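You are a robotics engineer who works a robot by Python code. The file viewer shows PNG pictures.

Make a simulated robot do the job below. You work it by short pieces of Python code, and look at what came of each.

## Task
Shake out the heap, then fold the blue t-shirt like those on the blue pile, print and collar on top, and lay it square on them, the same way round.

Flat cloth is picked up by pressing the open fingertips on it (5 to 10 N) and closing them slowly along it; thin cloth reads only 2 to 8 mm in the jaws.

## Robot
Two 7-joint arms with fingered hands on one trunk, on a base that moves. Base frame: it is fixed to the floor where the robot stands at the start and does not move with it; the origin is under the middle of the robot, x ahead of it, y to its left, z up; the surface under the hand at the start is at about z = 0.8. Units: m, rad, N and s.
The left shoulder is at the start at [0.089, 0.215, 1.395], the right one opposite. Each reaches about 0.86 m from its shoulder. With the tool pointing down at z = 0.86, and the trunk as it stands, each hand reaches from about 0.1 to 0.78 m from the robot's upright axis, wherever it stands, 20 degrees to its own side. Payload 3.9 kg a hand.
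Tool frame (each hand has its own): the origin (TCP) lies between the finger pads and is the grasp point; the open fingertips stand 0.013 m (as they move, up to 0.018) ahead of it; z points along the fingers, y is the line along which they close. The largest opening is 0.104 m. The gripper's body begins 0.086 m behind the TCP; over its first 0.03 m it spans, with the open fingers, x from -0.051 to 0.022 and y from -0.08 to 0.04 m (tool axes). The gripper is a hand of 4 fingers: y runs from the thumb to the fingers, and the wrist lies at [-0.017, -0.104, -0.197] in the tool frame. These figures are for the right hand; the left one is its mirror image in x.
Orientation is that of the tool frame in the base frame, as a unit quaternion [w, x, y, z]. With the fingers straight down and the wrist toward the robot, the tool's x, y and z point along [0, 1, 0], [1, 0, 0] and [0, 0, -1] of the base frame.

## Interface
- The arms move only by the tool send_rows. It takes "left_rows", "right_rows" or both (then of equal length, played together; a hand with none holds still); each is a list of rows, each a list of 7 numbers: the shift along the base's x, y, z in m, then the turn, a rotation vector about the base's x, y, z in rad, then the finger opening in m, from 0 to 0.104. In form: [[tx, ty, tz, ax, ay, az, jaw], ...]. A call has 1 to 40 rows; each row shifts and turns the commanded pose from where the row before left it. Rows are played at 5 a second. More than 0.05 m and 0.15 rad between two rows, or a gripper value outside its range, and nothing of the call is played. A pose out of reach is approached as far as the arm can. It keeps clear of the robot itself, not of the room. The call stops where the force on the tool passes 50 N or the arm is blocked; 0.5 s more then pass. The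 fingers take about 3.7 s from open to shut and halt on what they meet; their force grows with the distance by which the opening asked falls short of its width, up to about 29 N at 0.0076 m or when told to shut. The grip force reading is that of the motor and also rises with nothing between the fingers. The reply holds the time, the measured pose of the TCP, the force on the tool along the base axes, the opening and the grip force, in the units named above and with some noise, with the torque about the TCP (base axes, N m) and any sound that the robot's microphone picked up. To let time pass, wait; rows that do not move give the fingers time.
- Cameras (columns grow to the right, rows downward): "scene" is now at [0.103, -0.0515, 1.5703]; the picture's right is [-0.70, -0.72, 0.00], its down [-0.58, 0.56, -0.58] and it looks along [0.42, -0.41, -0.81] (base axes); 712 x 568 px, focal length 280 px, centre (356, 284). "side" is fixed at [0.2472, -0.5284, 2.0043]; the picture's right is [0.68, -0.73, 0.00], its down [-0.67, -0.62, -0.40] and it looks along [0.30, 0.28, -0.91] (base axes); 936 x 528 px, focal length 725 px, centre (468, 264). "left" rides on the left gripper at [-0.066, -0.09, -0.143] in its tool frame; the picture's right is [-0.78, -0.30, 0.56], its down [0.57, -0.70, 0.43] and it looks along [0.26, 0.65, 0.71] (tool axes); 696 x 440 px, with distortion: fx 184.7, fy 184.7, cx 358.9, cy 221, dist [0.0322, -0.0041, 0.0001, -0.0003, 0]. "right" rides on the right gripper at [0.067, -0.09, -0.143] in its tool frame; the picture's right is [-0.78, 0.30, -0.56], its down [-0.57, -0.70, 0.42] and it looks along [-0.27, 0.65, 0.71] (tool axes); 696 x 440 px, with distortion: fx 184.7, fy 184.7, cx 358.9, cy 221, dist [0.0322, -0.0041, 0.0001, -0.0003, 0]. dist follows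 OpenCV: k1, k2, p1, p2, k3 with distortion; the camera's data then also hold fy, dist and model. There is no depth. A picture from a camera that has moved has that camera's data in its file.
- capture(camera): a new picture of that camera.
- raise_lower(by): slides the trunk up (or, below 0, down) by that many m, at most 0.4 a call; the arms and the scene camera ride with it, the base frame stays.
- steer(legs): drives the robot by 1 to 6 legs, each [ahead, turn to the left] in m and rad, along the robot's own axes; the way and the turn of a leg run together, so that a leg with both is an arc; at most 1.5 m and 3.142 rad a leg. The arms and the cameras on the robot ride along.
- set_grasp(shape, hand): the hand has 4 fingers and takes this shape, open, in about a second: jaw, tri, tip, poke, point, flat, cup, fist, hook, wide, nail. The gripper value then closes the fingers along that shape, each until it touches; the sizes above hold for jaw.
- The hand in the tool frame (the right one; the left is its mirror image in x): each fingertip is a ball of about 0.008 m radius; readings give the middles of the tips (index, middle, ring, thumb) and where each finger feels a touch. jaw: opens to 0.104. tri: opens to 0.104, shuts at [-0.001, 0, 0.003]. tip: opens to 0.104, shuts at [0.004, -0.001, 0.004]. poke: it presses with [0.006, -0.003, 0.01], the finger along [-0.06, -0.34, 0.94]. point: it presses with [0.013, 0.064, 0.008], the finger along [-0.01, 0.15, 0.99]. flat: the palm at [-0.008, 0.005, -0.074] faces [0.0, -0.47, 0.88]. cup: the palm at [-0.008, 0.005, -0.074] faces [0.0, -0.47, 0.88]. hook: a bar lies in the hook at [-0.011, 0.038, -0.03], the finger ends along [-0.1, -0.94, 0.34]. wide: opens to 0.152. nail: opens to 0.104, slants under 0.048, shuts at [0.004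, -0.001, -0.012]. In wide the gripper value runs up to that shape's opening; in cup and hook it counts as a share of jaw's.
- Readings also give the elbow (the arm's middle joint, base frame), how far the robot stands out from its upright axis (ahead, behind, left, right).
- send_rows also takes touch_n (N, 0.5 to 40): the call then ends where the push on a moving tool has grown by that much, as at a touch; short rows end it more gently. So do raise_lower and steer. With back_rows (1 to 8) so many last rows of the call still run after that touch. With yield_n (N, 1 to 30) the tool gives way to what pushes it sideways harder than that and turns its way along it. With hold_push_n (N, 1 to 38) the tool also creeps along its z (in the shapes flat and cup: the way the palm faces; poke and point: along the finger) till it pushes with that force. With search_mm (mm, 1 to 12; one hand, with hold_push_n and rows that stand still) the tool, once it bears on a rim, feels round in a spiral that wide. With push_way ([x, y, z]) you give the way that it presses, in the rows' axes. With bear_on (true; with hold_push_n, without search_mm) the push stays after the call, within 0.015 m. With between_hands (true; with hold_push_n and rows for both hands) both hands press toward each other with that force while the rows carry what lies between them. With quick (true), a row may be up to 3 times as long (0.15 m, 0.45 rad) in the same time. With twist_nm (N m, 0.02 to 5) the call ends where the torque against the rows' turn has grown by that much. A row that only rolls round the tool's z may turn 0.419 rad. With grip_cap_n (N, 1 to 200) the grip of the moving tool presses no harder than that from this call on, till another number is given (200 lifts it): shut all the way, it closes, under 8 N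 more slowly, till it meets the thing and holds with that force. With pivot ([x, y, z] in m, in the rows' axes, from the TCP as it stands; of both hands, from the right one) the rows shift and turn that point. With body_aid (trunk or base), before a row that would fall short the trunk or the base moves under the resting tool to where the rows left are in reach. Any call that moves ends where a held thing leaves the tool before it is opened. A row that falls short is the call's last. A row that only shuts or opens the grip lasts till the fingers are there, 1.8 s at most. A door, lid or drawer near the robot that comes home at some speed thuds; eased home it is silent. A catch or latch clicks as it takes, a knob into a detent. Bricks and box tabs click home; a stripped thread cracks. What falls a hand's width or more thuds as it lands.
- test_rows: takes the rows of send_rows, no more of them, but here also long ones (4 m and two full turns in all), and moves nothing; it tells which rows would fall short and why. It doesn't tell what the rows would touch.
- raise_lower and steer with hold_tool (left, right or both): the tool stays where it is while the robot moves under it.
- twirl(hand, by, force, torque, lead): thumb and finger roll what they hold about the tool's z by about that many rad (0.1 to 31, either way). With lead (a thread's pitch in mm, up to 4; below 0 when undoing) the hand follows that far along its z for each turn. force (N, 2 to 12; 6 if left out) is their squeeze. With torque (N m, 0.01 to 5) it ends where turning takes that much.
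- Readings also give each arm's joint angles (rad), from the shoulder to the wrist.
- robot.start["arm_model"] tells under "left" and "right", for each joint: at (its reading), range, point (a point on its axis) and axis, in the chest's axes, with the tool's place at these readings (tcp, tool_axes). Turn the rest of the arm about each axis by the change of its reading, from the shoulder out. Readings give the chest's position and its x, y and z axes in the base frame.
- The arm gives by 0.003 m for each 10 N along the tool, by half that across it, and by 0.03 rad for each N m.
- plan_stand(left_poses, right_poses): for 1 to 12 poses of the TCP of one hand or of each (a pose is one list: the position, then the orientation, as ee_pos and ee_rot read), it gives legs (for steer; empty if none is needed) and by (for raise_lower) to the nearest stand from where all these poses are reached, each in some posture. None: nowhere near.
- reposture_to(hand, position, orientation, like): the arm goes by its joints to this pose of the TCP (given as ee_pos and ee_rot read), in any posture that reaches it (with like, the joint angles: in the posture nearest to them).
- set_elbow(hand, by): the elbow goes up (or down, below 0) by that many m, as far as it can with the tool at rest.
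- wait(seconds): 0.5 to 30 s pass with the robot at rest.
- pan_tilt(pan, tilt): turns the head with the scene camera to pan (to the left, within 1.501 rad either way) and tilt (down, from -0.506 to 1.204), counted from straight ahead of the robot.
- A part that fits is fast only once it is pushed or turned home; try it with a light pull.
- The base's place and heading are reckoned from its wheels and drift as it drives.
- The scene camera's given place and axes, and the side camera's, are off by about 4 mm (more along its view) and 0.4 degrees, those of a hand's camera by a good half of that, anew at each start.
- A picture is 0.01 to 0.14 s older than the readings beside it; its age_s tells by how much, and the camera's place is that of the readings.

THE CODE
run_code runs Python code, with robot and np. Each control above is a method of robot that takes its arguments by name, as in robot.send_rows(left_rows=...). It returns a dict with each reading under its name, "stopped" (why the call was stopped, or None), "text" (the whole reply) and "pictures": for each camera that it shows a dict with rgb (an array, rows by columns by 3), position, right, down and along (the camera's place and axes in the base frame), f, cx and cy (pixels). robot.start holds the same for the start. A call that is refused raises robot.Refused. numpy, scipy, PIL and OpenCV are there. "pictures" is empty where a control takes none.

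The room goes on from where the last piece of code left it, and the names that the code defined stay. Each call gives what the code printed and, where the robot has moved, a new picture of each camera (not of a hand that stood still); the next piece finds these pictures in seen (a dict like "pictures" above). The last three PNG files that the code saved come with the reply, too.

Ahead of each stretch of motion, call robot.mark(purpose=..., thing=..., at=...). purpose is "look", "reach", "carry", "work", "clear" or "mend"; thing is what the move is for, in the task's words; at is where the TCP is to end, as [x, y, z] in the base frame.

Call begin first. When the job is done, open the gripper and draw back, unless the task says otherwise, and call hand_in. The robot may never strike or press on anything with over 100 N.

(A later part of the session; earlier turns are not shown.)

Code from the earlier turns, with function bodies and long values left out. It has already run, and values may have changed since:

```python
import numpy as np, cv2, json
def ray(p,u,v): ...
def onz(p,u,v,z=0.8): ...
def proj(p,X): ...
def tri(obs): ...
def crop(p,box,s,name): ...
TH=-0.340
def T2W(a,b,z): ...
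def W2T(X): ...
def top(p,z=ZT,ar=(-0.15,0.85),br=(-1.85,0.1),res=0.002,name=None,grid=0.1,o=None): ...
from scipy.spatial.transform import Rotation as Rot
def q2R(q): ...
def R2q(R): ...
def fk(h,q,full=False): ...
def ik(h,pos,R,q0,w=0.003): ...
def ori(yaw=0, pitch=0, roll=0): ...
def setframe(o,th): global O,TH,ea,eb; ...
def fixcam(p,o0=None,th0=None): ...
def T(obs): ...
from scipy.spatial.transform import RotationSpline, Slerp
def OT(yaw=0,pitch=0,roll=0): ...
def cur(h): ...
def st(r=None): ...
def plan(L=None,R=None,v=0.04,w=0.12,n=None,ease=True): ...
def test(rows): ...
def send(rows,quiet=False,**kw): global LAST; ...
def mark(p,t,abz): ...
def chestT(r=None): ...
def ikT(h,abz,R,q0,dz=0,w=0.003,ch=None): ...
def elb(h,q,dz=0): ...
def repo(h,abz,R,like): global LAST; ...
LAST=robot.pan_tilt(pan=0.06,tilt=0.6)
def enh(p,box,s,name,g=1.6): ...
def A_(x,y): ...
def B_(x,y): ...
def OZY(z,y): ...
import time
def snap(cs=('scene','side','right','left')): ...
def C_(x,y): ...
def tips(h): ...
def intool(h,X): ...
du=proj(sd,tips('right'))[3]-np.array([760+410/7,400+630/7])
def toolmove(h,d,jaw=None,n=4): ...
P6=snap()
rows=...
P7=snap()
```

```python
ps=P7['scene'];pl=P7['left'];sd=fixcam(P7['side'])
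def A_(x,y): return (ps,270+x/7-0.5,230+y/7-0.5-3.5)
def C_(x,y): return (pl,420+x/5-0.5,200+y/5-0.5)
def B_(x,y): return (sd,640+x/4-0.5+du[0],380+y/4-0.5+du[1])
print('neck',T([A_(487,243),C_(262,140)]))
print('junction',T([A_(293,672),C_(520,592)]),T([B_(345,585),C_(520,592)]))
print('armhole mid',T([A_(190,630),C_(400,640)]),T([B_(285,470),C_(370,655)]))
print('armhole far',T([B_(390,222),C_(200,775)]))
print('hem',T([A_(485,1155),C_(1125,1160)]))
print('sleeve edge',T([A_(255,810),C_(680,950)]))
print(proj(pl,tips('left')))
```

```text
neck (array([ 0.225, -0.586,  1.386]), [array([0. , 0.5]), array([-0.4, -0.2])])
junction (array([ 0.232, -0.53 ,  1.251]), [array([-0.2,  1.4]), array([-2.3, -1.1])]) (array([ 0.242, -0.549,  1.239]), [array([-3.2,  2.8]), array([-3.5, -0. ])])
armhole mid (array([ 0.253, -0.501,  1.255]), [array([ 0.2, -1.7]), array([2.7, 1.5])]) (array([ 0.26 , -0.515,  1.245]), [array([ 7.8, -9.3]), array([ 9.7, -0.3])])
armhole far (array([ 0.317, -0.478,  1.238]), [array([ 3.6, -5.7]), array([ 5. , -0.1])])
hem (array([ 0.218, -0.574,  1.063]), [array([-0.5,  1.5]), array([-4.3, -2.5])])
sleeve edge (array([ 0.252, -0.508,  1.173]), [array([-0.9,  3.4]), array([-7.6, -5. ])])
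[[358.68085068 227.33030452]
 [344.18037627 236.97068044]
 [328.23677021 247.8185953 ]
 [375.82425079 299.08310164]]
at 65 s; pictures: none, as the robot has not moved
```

```python
Jn=np.array([0.235,-0.535,1.247]);off=Jn-W2T(LAST['right_ee_pos'])
for pos,yaw,pitch in [((0.36,-0.70,1.66),-0.75,0.9),((0.36,-0.70,1.66),-0.75,0.6),((0.33,-0.72,1.66),-0.75,0.7),((0.38,-0.66,1.66),-0.75,0.7)]:
    q=LAST['right_joint angles'];p0=W2T(LAST['right_ee_pos'])
    for s in np.linspace(0.2,1,5):
        q,e,er=ikT('right',p0+(np.array(pos)-p0)*s,OT(0.7+(yaw-0.7)*s,0.9+(pitch-0.9)*s),q)
    print(pos,np.round(q,2),round(e,4),round(er,3),elb('right',q))
pos=np.array([0.36,-0.70,1.66]);dy=-1.45
Rz=Rot.from_rotvec([0,0,dy]);J2=pos+Rz.apply(off);zL=Rz.apply([0.6,0.8,0]);yL=Rz.apply([-0.8,0.6,0]);RL=OZY(zL,yL)
pre=J2-0.11*zL+0.015*yL;print(J2,zL,pre)
q,e,er=ikT('left',pre,RL,LAST['left_joint angles']);print(np.round(q,2),e,er,elb('left',q))
Rm=Slerp([0,1],Rot.concatenate([cur('left')[1],RL]))
rows=plan(L=[((0.22,-0.40,1.35),Rm(0.5),0.055),(pre,RL,0.05)],R=[((0.34,-0.64,1.657),OT(-0.02,0.85),0),(pos,OT(-0.75,0.8),0)],v=0.03,w=0.11)
t=test(rows)
```

```text
(0.36, -0.7, 1.66) [ 2.08  0.54 -1.31  1.22  0.47 -1.88  1.35] 0.0 0.0 [ 0.03 -0.84  1.55]
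(0.36, -0.7, 1.66) [ 2.19  0.46 -1.3   0.95  0.78 -1.87  1.28] 0.0 0.0 [ 0.02 -0.81  1.57]
(0.33, -0.72, 1.66) [ 2.13  0.63 -1.26  1.28  0.69 -1.96  1.34] 0.0 0.0 [ 0.02 -0.86  1.57]
(0.38, -0.66, 1.66) [ 2.22  0.27 -1.36  0.72  0.71 -1.76  1.27] 0.0001 0.0 [ 0.02 -0.75  1.56]
[ 0.38558727 -0.62131718  1.2565    ] [ 0.86647205 -0.49922558  0.        ] [ 0.29776372 -0.55340529  1.2565    ]
[-0.12 -0.1  -0.28  2.31  2.48  0.72 -1.17] 7.452212342677888e-05 0.00039655751515238545 [-0.21 -0.43  1.08]
test 19 left hand would fall short: row 13 (row 13: joint 4, 5 at its end (1 is at the shoulder); short by 0.02 m and 0.105 rad; another posture of the arm reaches the last pose; with body_aid the robot looks for a place from which the rows are in reach)
left fingertips at the last pose, as now bent (base frame): [[0.559, -0.682, 1.266], [0.56, -0.682, 1.245], [0.557, -0.68, 1.223], [0.502, -0.731, 1.257]]
right fingertips at the last pose, as now bent (base frame): [[0.552, -0.867, 1.665], [0.534, -0.874, 1.664], [0.515, -0.879, 1.664], [0.539, -0.861, 1.659]]
at 66 s; pictures: scene, side
```

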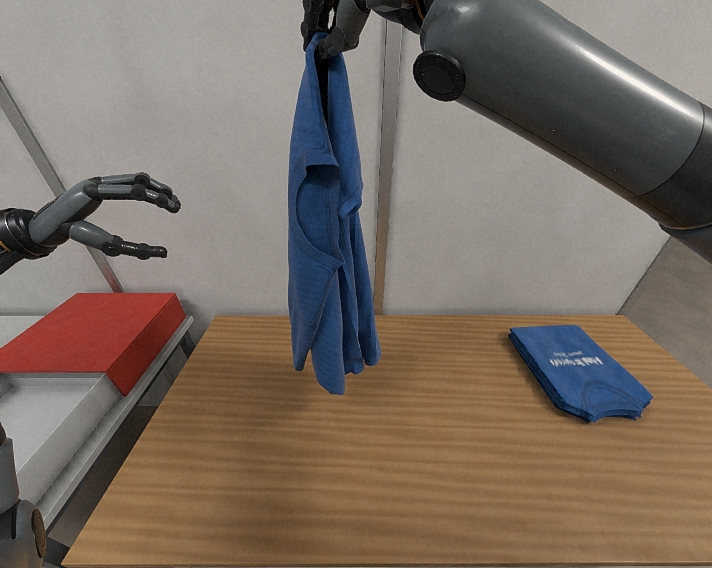

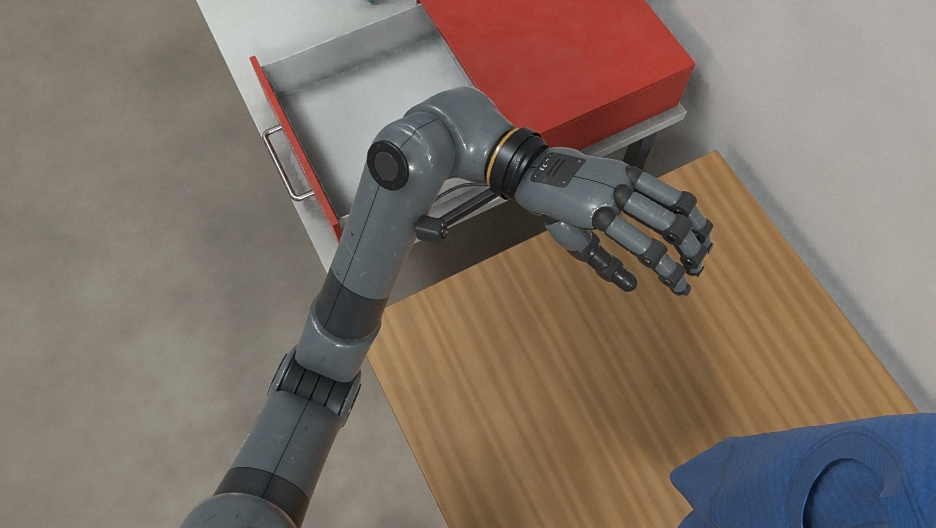

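```python
def fkT(h,q):
    c,Rc=chestT();p,R=fk(h,q);return W2T(c+Rc@p),Rot.from_matrix(Rc@R)
def jpath(h,q1,n=4,jaw=None):
    q0=np.array(LAST[h+'_joint angles']);return [fkT(h,q0+(np.array(q1)-q0)*s)+(jaw,) for s in np.linspace(0,1,n+1)[1:]]
pos=np.array([0.36,-0.68,1.66])
J2=pos+Rz.apply(off);zL=Rz.apply([0.6,0.8,0])+[0,0,-0.12];zL/=np.linalg.norm(zL);RL=OZY(zL,yL)
pre=J2-0.11*zL+0.015*yL
q,e,er=ikT('left',pre,RL,[0.4,0.5,-0.6,2.2,-0.3,-1.2,2.2]);print(np.round(q,2),e,er,elb('left',q))
wl=jpath('left',q,4,0.05)
for w_ in wl: print(np.round(w_[0],3),np.round(Rot.from_rotvec([0,0,-TH]).apply(w_[1].as_matrix()[:,2]),2))
p0=W2T(LAST['right_ee_pos'])
wr=[(p0+(pos-p0)*s,OT(0.7-1.45*s,0.9-0.1*s),0) for s in (0.3,0.6,0.85,1)]
rows=plan(L=wl,R=wr,v=0.03,w=0.1)
t=test(rows)
```

```text
[ 0.21  0.45 -0.67  2.16 -0.77 -1.21  2.59] 2.4218281505448713e-05 0.00012661373585265976 [-0.11 -0.29  1.11]
[ 0.318 -0.364  1.302] [ 0.18 -0.67 -0.72]
[ 0.355 -0.393  1.217] [ 0.28 -0.6  -0.75]
[ 0.358 -0.443  1.209] [ 0.62 -0.5  -0.6 ]
[ 0.298 -0.534  1.27 ] [ 0.86 -0.5  -0.12]
test 28 every row is in reach
left fingertips at the last pose, as now bent (base frame): [[0.567, -0.664, 1.279], [0.566, -0.662, 1.258], [0.561, -0.658, 1.237], [0.509, -0.712, 1.27]]
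right fingertips at the last pose, as now bent (base frame): [[0.558, -0.848, 1.665], [0.541, -0.856, 1.664], [0.522, -0.86, 1.664], [0.546, -0.842, 1.659]]
at 66 s; pictures: scene, side
```

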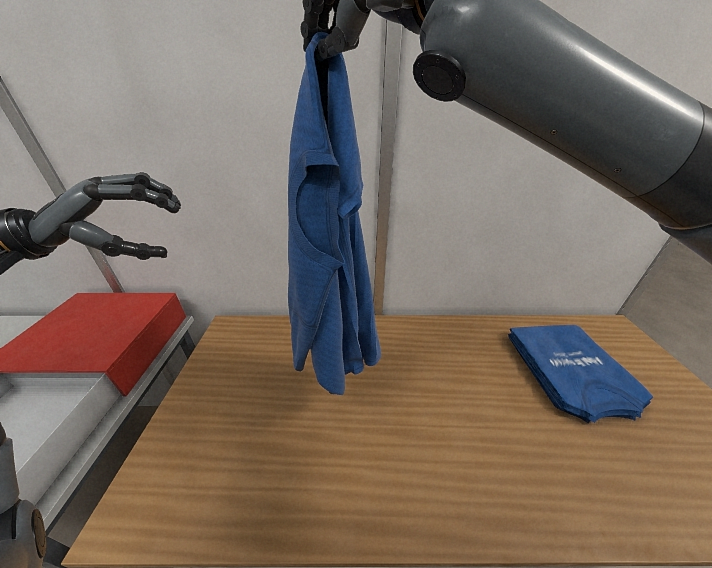

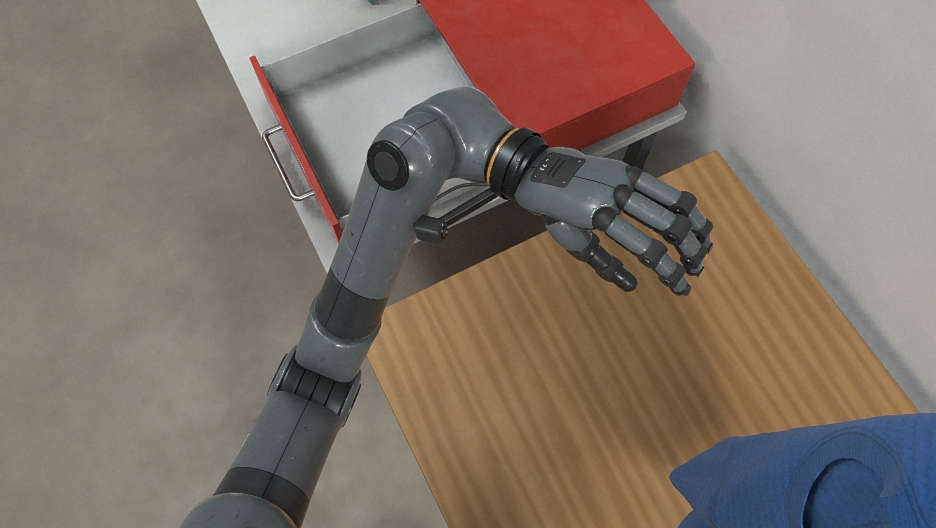

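```python
wl2=[(p,w_[1],0.05) for p,w_ in zip([(0.27,-0.36,1.37),(0.295,-0.40,1.31),(0.305,-0.46,1.275),pre],wl)]
rows2=plan(L=wl2,R=wr,v=0.035,w=0.115)
t=test(rows2)
mark('reach','left shoulder of the blue t-shirt',J2)
send(rows2 if 'every row' in t else rows)
time.sleep(3)
P8=snap()
enh(P8['scene'],(280,150,440,410),5,'a.png',1.9)
enh(P8['left'],(250,100,550,400),4,'c.png',1.9)
```

```text
test 25 every row is in reach
left fingertips at the last pose, as now bent (base frame): [[0.567, -0.665, 1.279], [0.566, -0.662, 1.258], [0.561, -0.659, 1.237], [0.509, -0.712, 1.27]]
right fingertips at the last pose, as now bent (base frame): [[0.558, -0.848, 1.665], [0.54, -0.855, 1.665], [0.521, -0.86, 1.664], [0.546, -0.842, 1.659]]
t 71.6 stopped None chest [-0.29  -0.61   1.369] head -0.062
  left [ 0.2985 -0.5347  1.27  ] F [-0.6, 0.1, 0.4] w 0.0494 g 0.0 q [0.272, 0.559, -0.726, 2.171, -0.714, -1.271, 2.677] elb [-0.1  -0.27  1.13]
  right [ 0.3596 -0.6803  1.6603] F [0.0, 0.3, -1.3] w 0.003 g 29.2 q [2.138, 0.456, -1.312, 1.08, 0.579, -1.874, 1.332] elb [ 0.03 -0.81  1.56]
  > left joints allow a turn about the tool's z of: [3.142, -1.396]
  > right joints allow a turn about the tool's z of: [0.349, -1.92]
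at 73 s; pictures: scene, right, left, side, a.png, c.png
```

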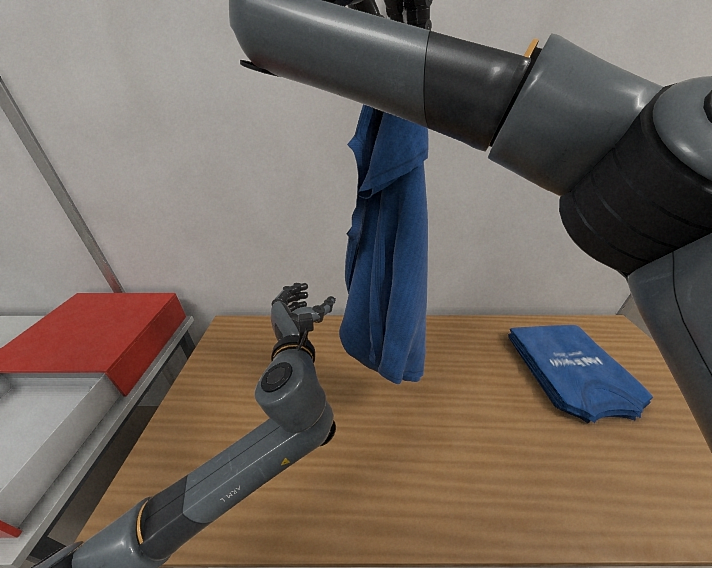

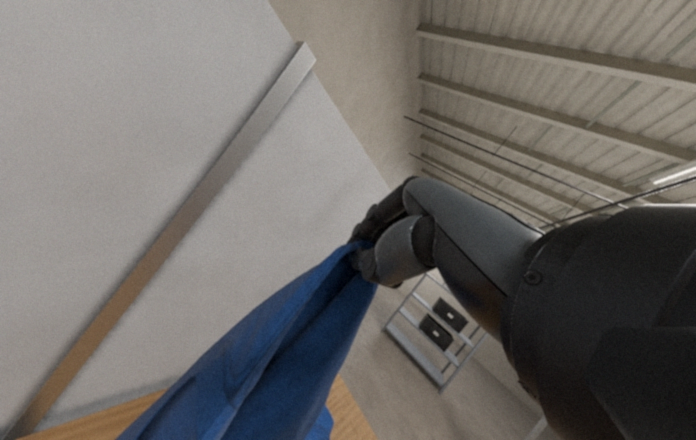

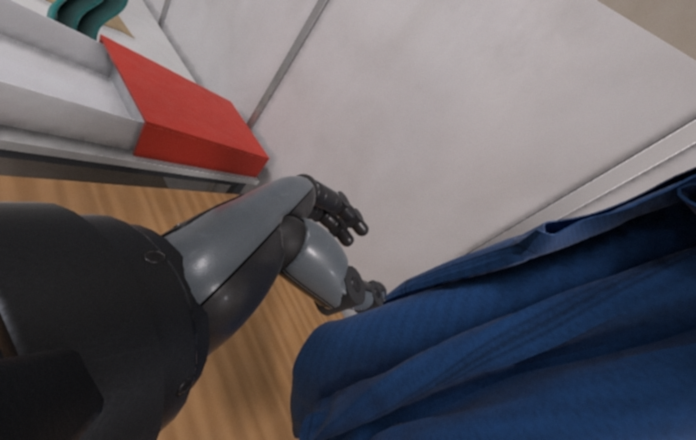

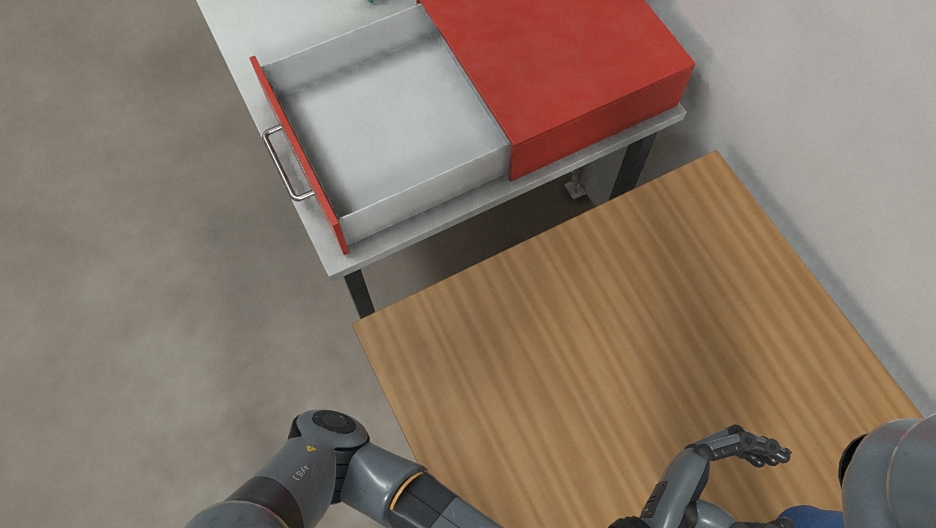

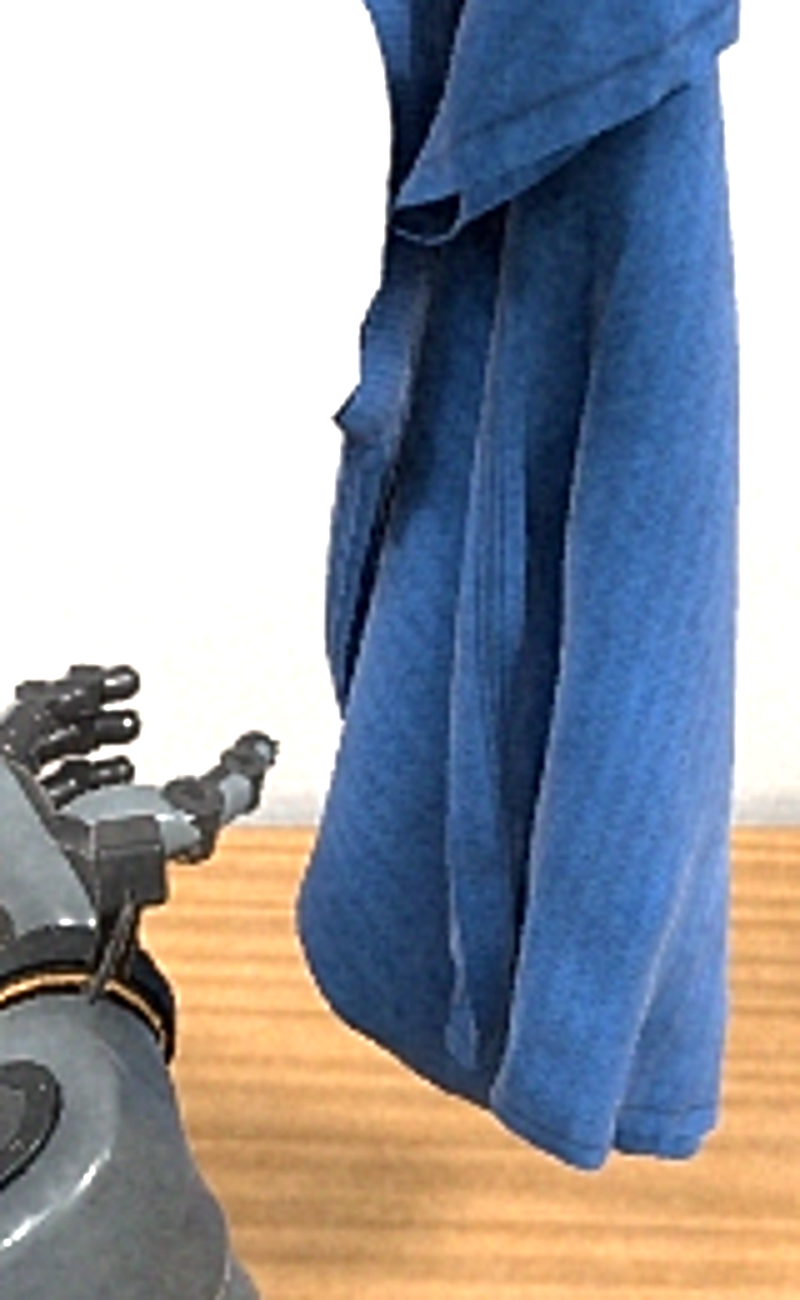

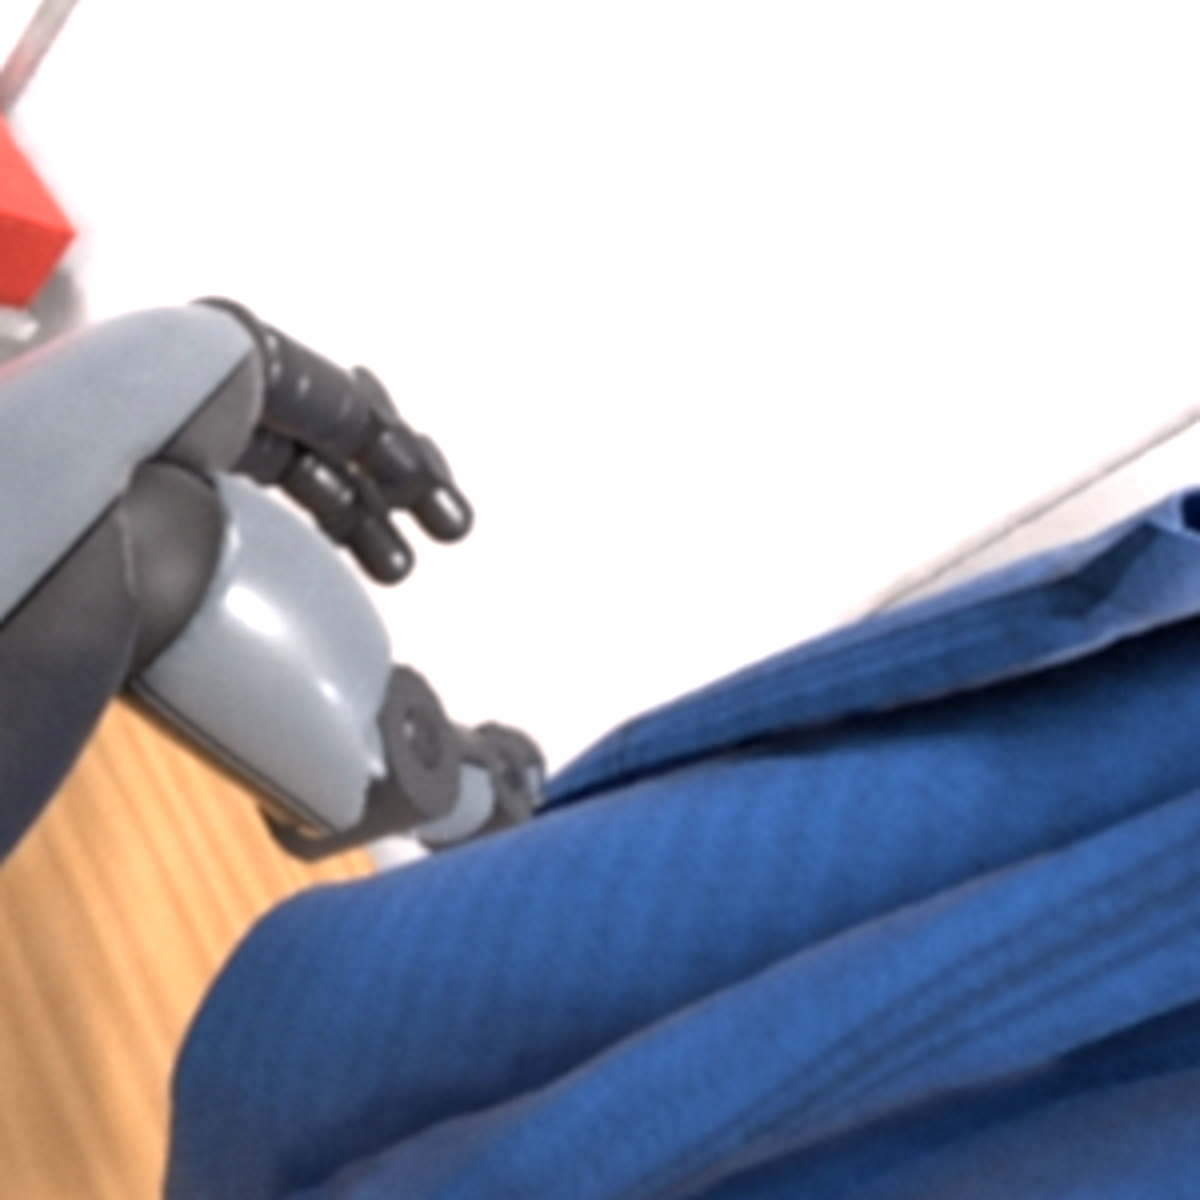

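```python
time.sleep(3)
P8=snap()
enh(P8['scene'],(300,200,400,360),8,'a.png',2.0)
enh(P8['left'],(330,180,630,400),4,'c.png',2.1)
enh(P8['side'],(700,420,900,528),5,'b.png',1.9)
print(np.round(W2T(P8['left']['position']),3), proj(P8['scene'],tips('left')))
```

```text
[ 0.138 -0.546  1.355] [[305.61503633 283.94743636]
 [305.11370332 292.60881494]
 [304.58099834 301.58578631]
 [331.53312672 297.9868748 ]]
at 73 s; pictures: a.png, c.png, b.png
```

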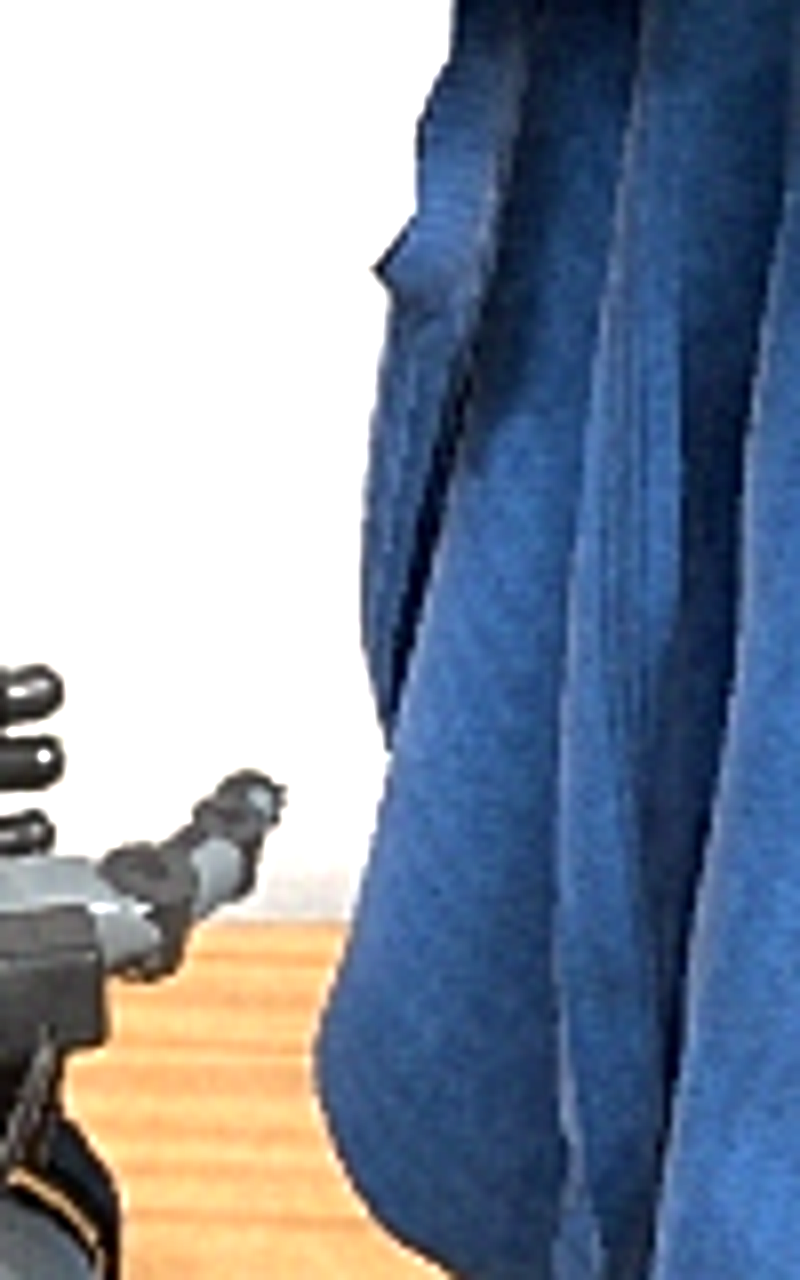

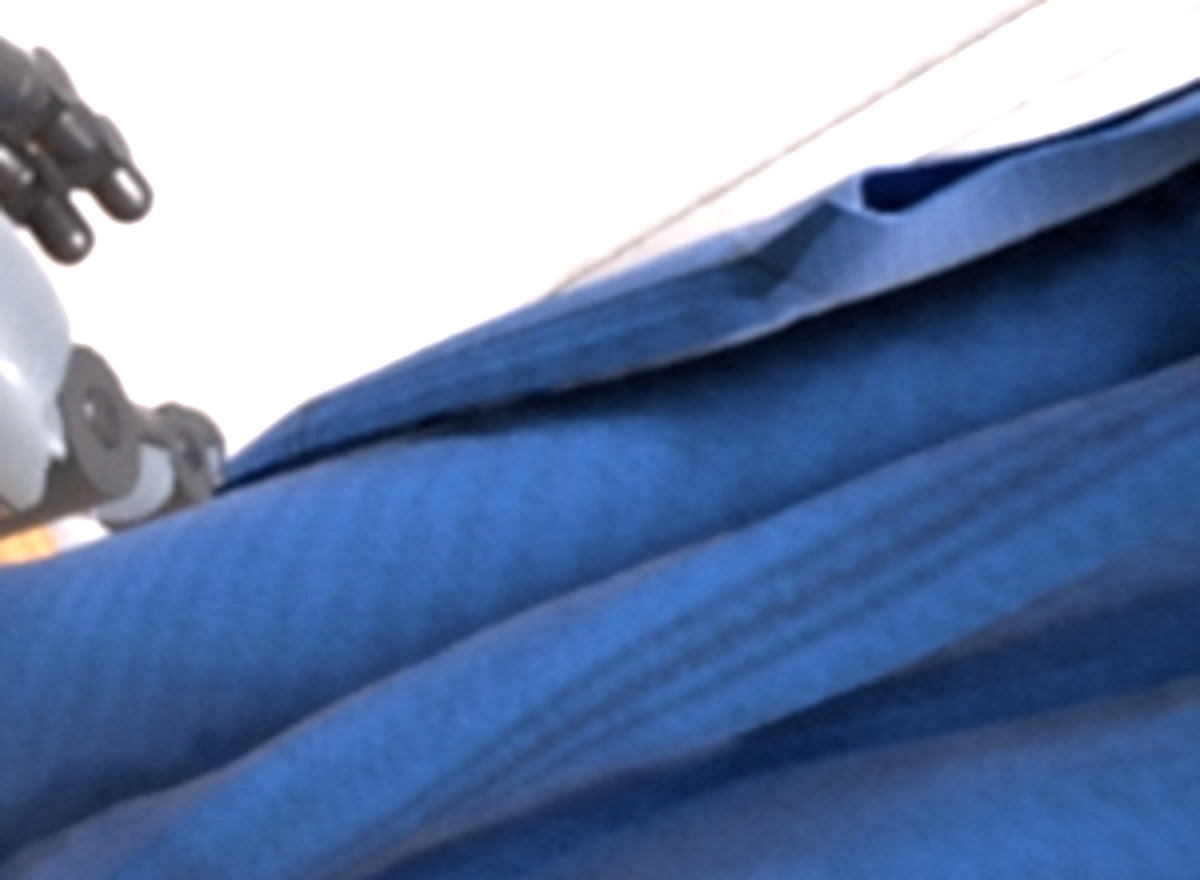

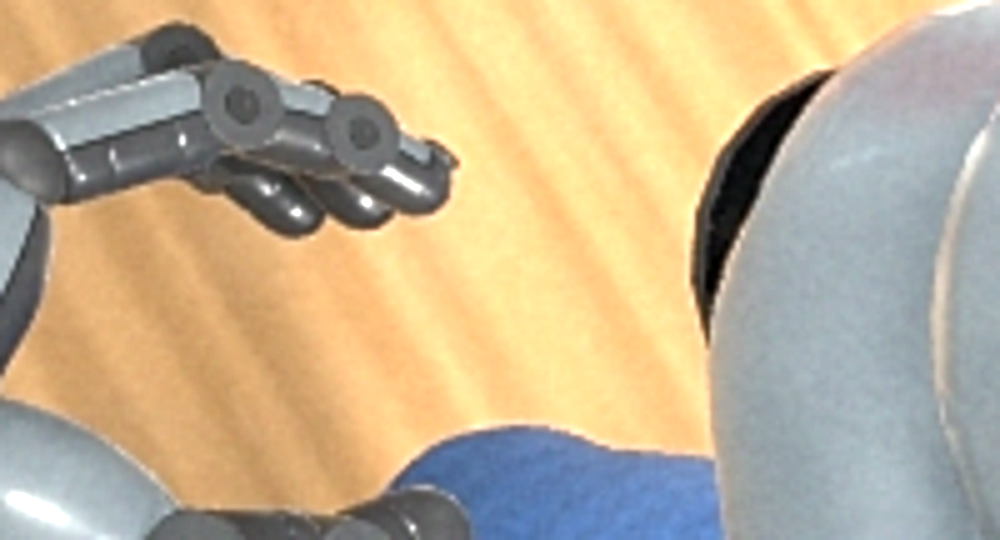

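```python
ps=P8['scene'];pl=P8['left']
def A_(x,y): return (ps,300+x/8-0.5+1,200+y/8-0.5-2)
def C_(x,y): return (pl,330+x/4-0.5,180+y/4-0.5)
for n,a,c in [('neck',(374,268),(845,195)),('junction',(365,645),(303,410))]:
    X,e=tri([A_(*a),C_(*c)]);print(n,np.round(W2T(X),3),intool('left',X),e,np.linalg.norm(X-cur('right')[0]))
for z in (1.245,1.255,1.265):
    X=onz(*A_(365,645),z);X2=onz(*C_(303,410),z);print(z,np.round(W2T(X),3),np.round(W2T(X2),3),intool('left',X),intool('left',X2))
# body fold silhouette at junction height
for z in (1.25,):
    for yy,xx in [(700,400),(750,388),(800,378),(850,365),(900,355)]:
        X=onz(*A_(xx,yy),z);print('fold',np.round(W2T(X),3),intool('left',X),proj(pl,X), ((proj(pl,X)[0]-[330,180])*4).round())
print(np.linalg.norm(off))
```

```text
neck [ 0.317 -0.596  1.395] [-0.1301 -0.0444  0.0312] [array([0.1, 0. ]), array([-0.1, -0.2])] 0.28115244709460924
junction [ 0.363 -0.589  1.266] [-0.0066 -0.0144  0.0828] [array([-0.7, -0.7]), array([-0.1,  1.9])] 0.40432591769335685
1.245 [ 0.393 -0.589  1.245] [ 0.423 -0.598  1.245] [0.0115 0.0005 0.1113] [0.0078 0.0079 0.1418]
1.255 [ 0.378 -0.59   1.255] [ 0.397 -0.593  1.255] [ 0.0032 -0.0078  0.0973] [ 0.0009 -0.0011  0.1158]
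1.265 [ 0.363 -0.59   1.265] [ 0.371 -0.588  1.265] [-0.0052 -0.016   0.0832] [-0.006  -0.0101  0.0898]
fold [ 0.358 -0.6    1.25 ] [ 0.0096 -0.0266  0.0858] [[399.4584107  300.23651343]] [278. 481.]
fold [ 0.334 -0.597  1.25 ] [ 0.0123 -0.036   0.0642] [[393.28909746 307.44074229]] [253. 510.]
fold [ 0.312 -0.595  1.25 ] [ 0.0148 -0.0452  0.0442] [[386.55309789 316.18064763]] [226. 545.]
fold [ 0.291 -0.592  1.25 ] [ 0.0171 -0.0533  0.025 ] [[378.2404497  325.55140263]] [193. 582.]
fold [ 0.272 -0.59   1.25 ] [ 0.0193 -0.0615  0.0073] [[369.06396135 337.40831508]] [156. 630.]
0.41189554937043077
at 73 s; pictures: none, as the robot has not moved
```

```python
send(toolmove('left',[-0.002,0.002,0.075],n=6))
P9=snap(('scene','left','side'))
enh(P9['scene'],(280,200,400,360),7,'a.png',2.0)
enh(P9['left'],(300,160,560,380),4.5,'c.png',2.1)
```

```text
t 74.3 stopped None chest [-0.29  -0.61   1.369] head -0.062
  left [ 0.3644 -0.5706  1.2629] F [-0.8, 0.1, 0.6] w 0.0494 g 0.1 q [0.438, 0.426, -0.719, 1.895, -0.695, -1.201, 2.698] elb [-0.05 -0.31  1.14]
  right [ 0.3595 -0.6804  1.6602] F [0.0, 0.0, -1.2] w 0.003 g 28.4 q [2.138, 0.456, -1.312, 1.082, 0.579, -1.873, 1.33] elb [ 0.03 -0.81  1.56]
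  > left joints allow a turn about the tool's z of: [4.363, -1.396]
at 75 s; pictures: scene, left, side, a.png, c.png
```

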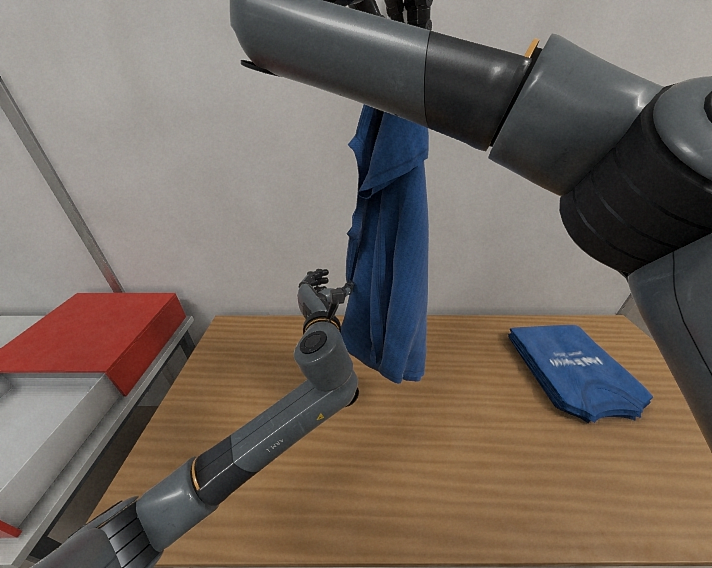

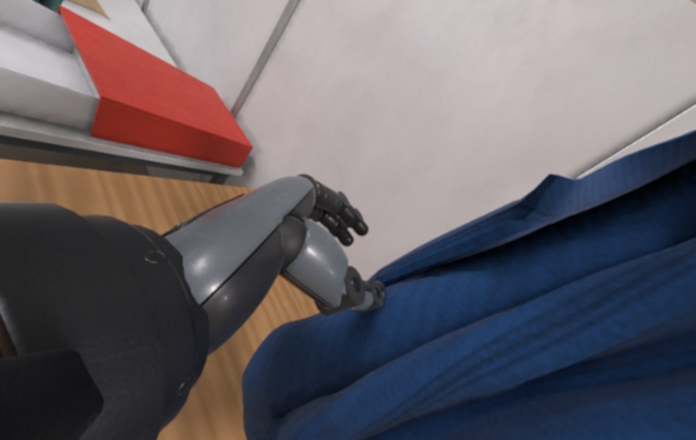

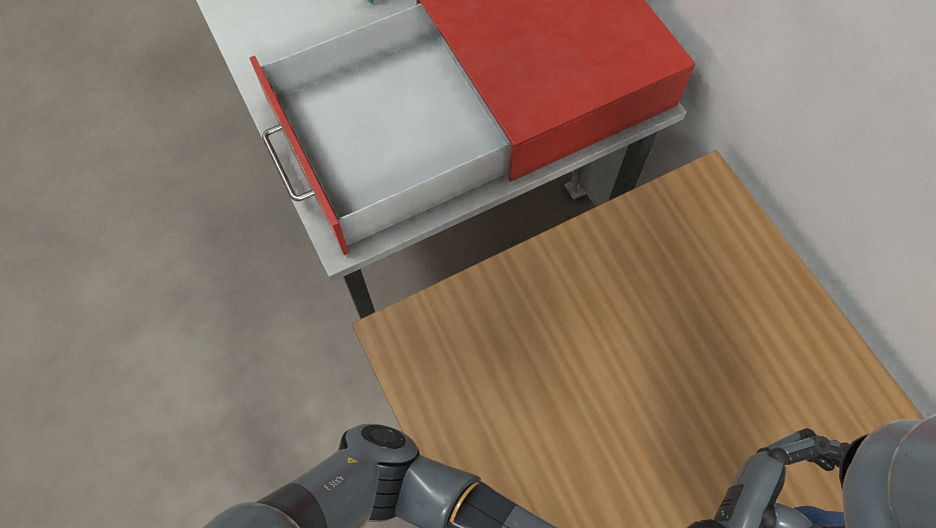

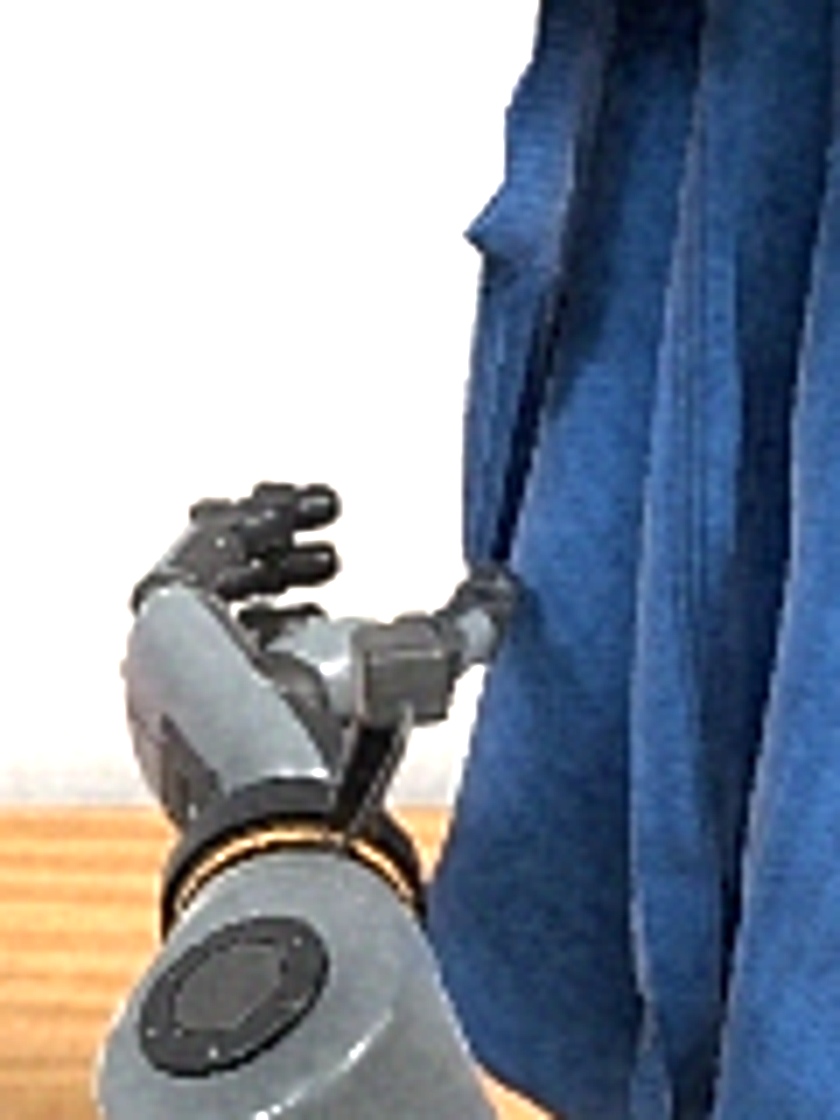

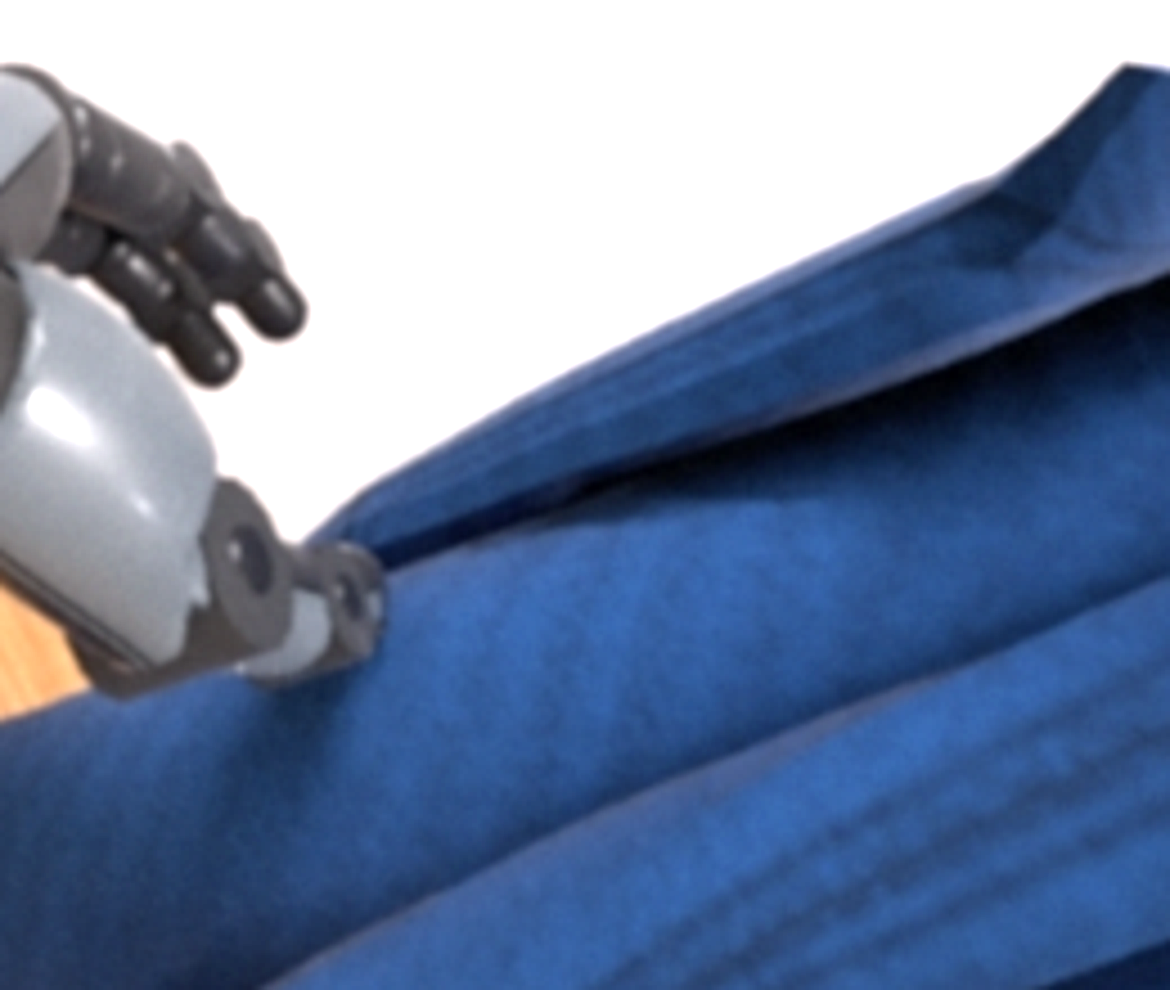

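```python
def D_(x,y): return (P9['left'],300+x/4.5-0.5,160+y/4.5-0.5)
for n,c,d,a in [('junction',(303,410),(355,500),(365,645)),('neck',(838,200),(1130,68),(374,268)),('band',(745,262),(1000,198),(400,305))]:
    X,e=tri([C_(*c),D_(*d)]);print(n,np.round(W2T(X),3),intool('left',X),e)
    X,e=tri([A_(*a),D_(*d)]);print(n,np.round(W2T(X),3),intool('left',X),e)
for z in (0.0,0.015,0.03,0.045,0.06):
    p,R=cur('left')
    print(z,[((proj(P9['left'],p+R.apply([0,y,z]))[0]-[300,160])*4.5).round() for y in (-0.033,-0.02,-0.01,0)],[((proj(P9['scene'],p+R.apply([0,y,z]))[0]-[280+1,200-2])*7).round() for y in (-0.033,-0.02,-0.01,0)])
```

```text
junction [ 0.394 -0.592  1.257] [ 0.0018 -0.0038  0.0375] [array([ 0.1, -0.3]), array([-0.1,  0.3])]
junction [ 0.333 -0.59   1.285] [-0.0198 -0.0327 -0.0195] [array([-0.6, -0.4]), array([0.2, 2.1])]
neck [ 0.33  -0.599  1.396] [-0.1301 -0.0426 -0.0317] [array([-2. , -0.3]), array([ 3.3, -0.1])]
neck [ 0.323 -0.597  1.393] [-0.1259 -0.0439 -0.0385] [array([0.4, 0.1]), array([-1.1, -1.5])]
band [ 0.332 -0.603  1.379] [-0.1133 -0.0443 -0.0255] [array([0.7, 0.1]), array([-1.1, -0. ])]
band [ 0.332 -0.603  1.379] [-0.1138 -0.0438 -0.0258] [array([0.4, 0.1]), array([-0.9, -1.4])]
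0.0 [array([320., 584.]), array([298., 522.]), array([282., 479.]), array([268., 439.])] [array([483., 592.]), array([448., 580.]), array([420., 571.]), array([394., 562.])]
0.015 [array([358., 596.]), array([335., 537.]), array([319., 496.]), array([304., 457.])] [array([508., 574.]), array([473., 562.]), array([446., 554.]), array([419., 545.])]
0.03 [array([392., 607.]), array([369., 551.]), array([352., 511.]), array([337., 474.])] [array([532., 556.]), array([497., 545.]), array([471., 537.]), array([444., 529.])]
0.045 [array([422., 617.]), array([399., 563.]), array([382., 525.]), array([367., 489.])] [array([555., 539.]), array([520., 529.]), array([494., 521.]), array([468., 513.])]
0.06 [array([448., 625.]), array([425., 574.]), array([409., 537.]), array([393., 503.])] [array([577., 523.]), array([543., 513.]), array([517., 505.]), array([492., 497.])]
at 75 s; pictures: none, as the robot has not moved
```

```python
send(toolmove('left',[-0.002,0.009,0.052],n=6))
P10=snap(('scene','left'))
enh(P10['scene'],(280,200,400,360),7,'a.png',2.0)
enh(P10['left'],(300,160,560,380),4.5,'c.png',2.1)
```

```text
t 77.2 stopped None chest [-0.289 -0.61   1.369] head -0.062
  left [ 0.4139 -0.5883  1.2581] F [-0.8, 0.1, 0.5] w 0.0494 g 0.1 q [0.55, 0.354, -0.702, 1.682, -0.688, -1.124, 2.737] elb [-0.02 -0.34  1.15]
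  right [ 0.36   -0.6806  1.66  ] F [0.2, 0.4, -1.2] w 0.003 g 29.4 q [2.138, 0.456, -1.312, 1.08, 0.579, -1.873, 1.33] elb [ 0.03 -0.81  1.56]
  > left joints allow a turn about the tool's z of: [4.538, -1.571]
at 78 s; pictures: scene, left, side, a.png, c.png
```

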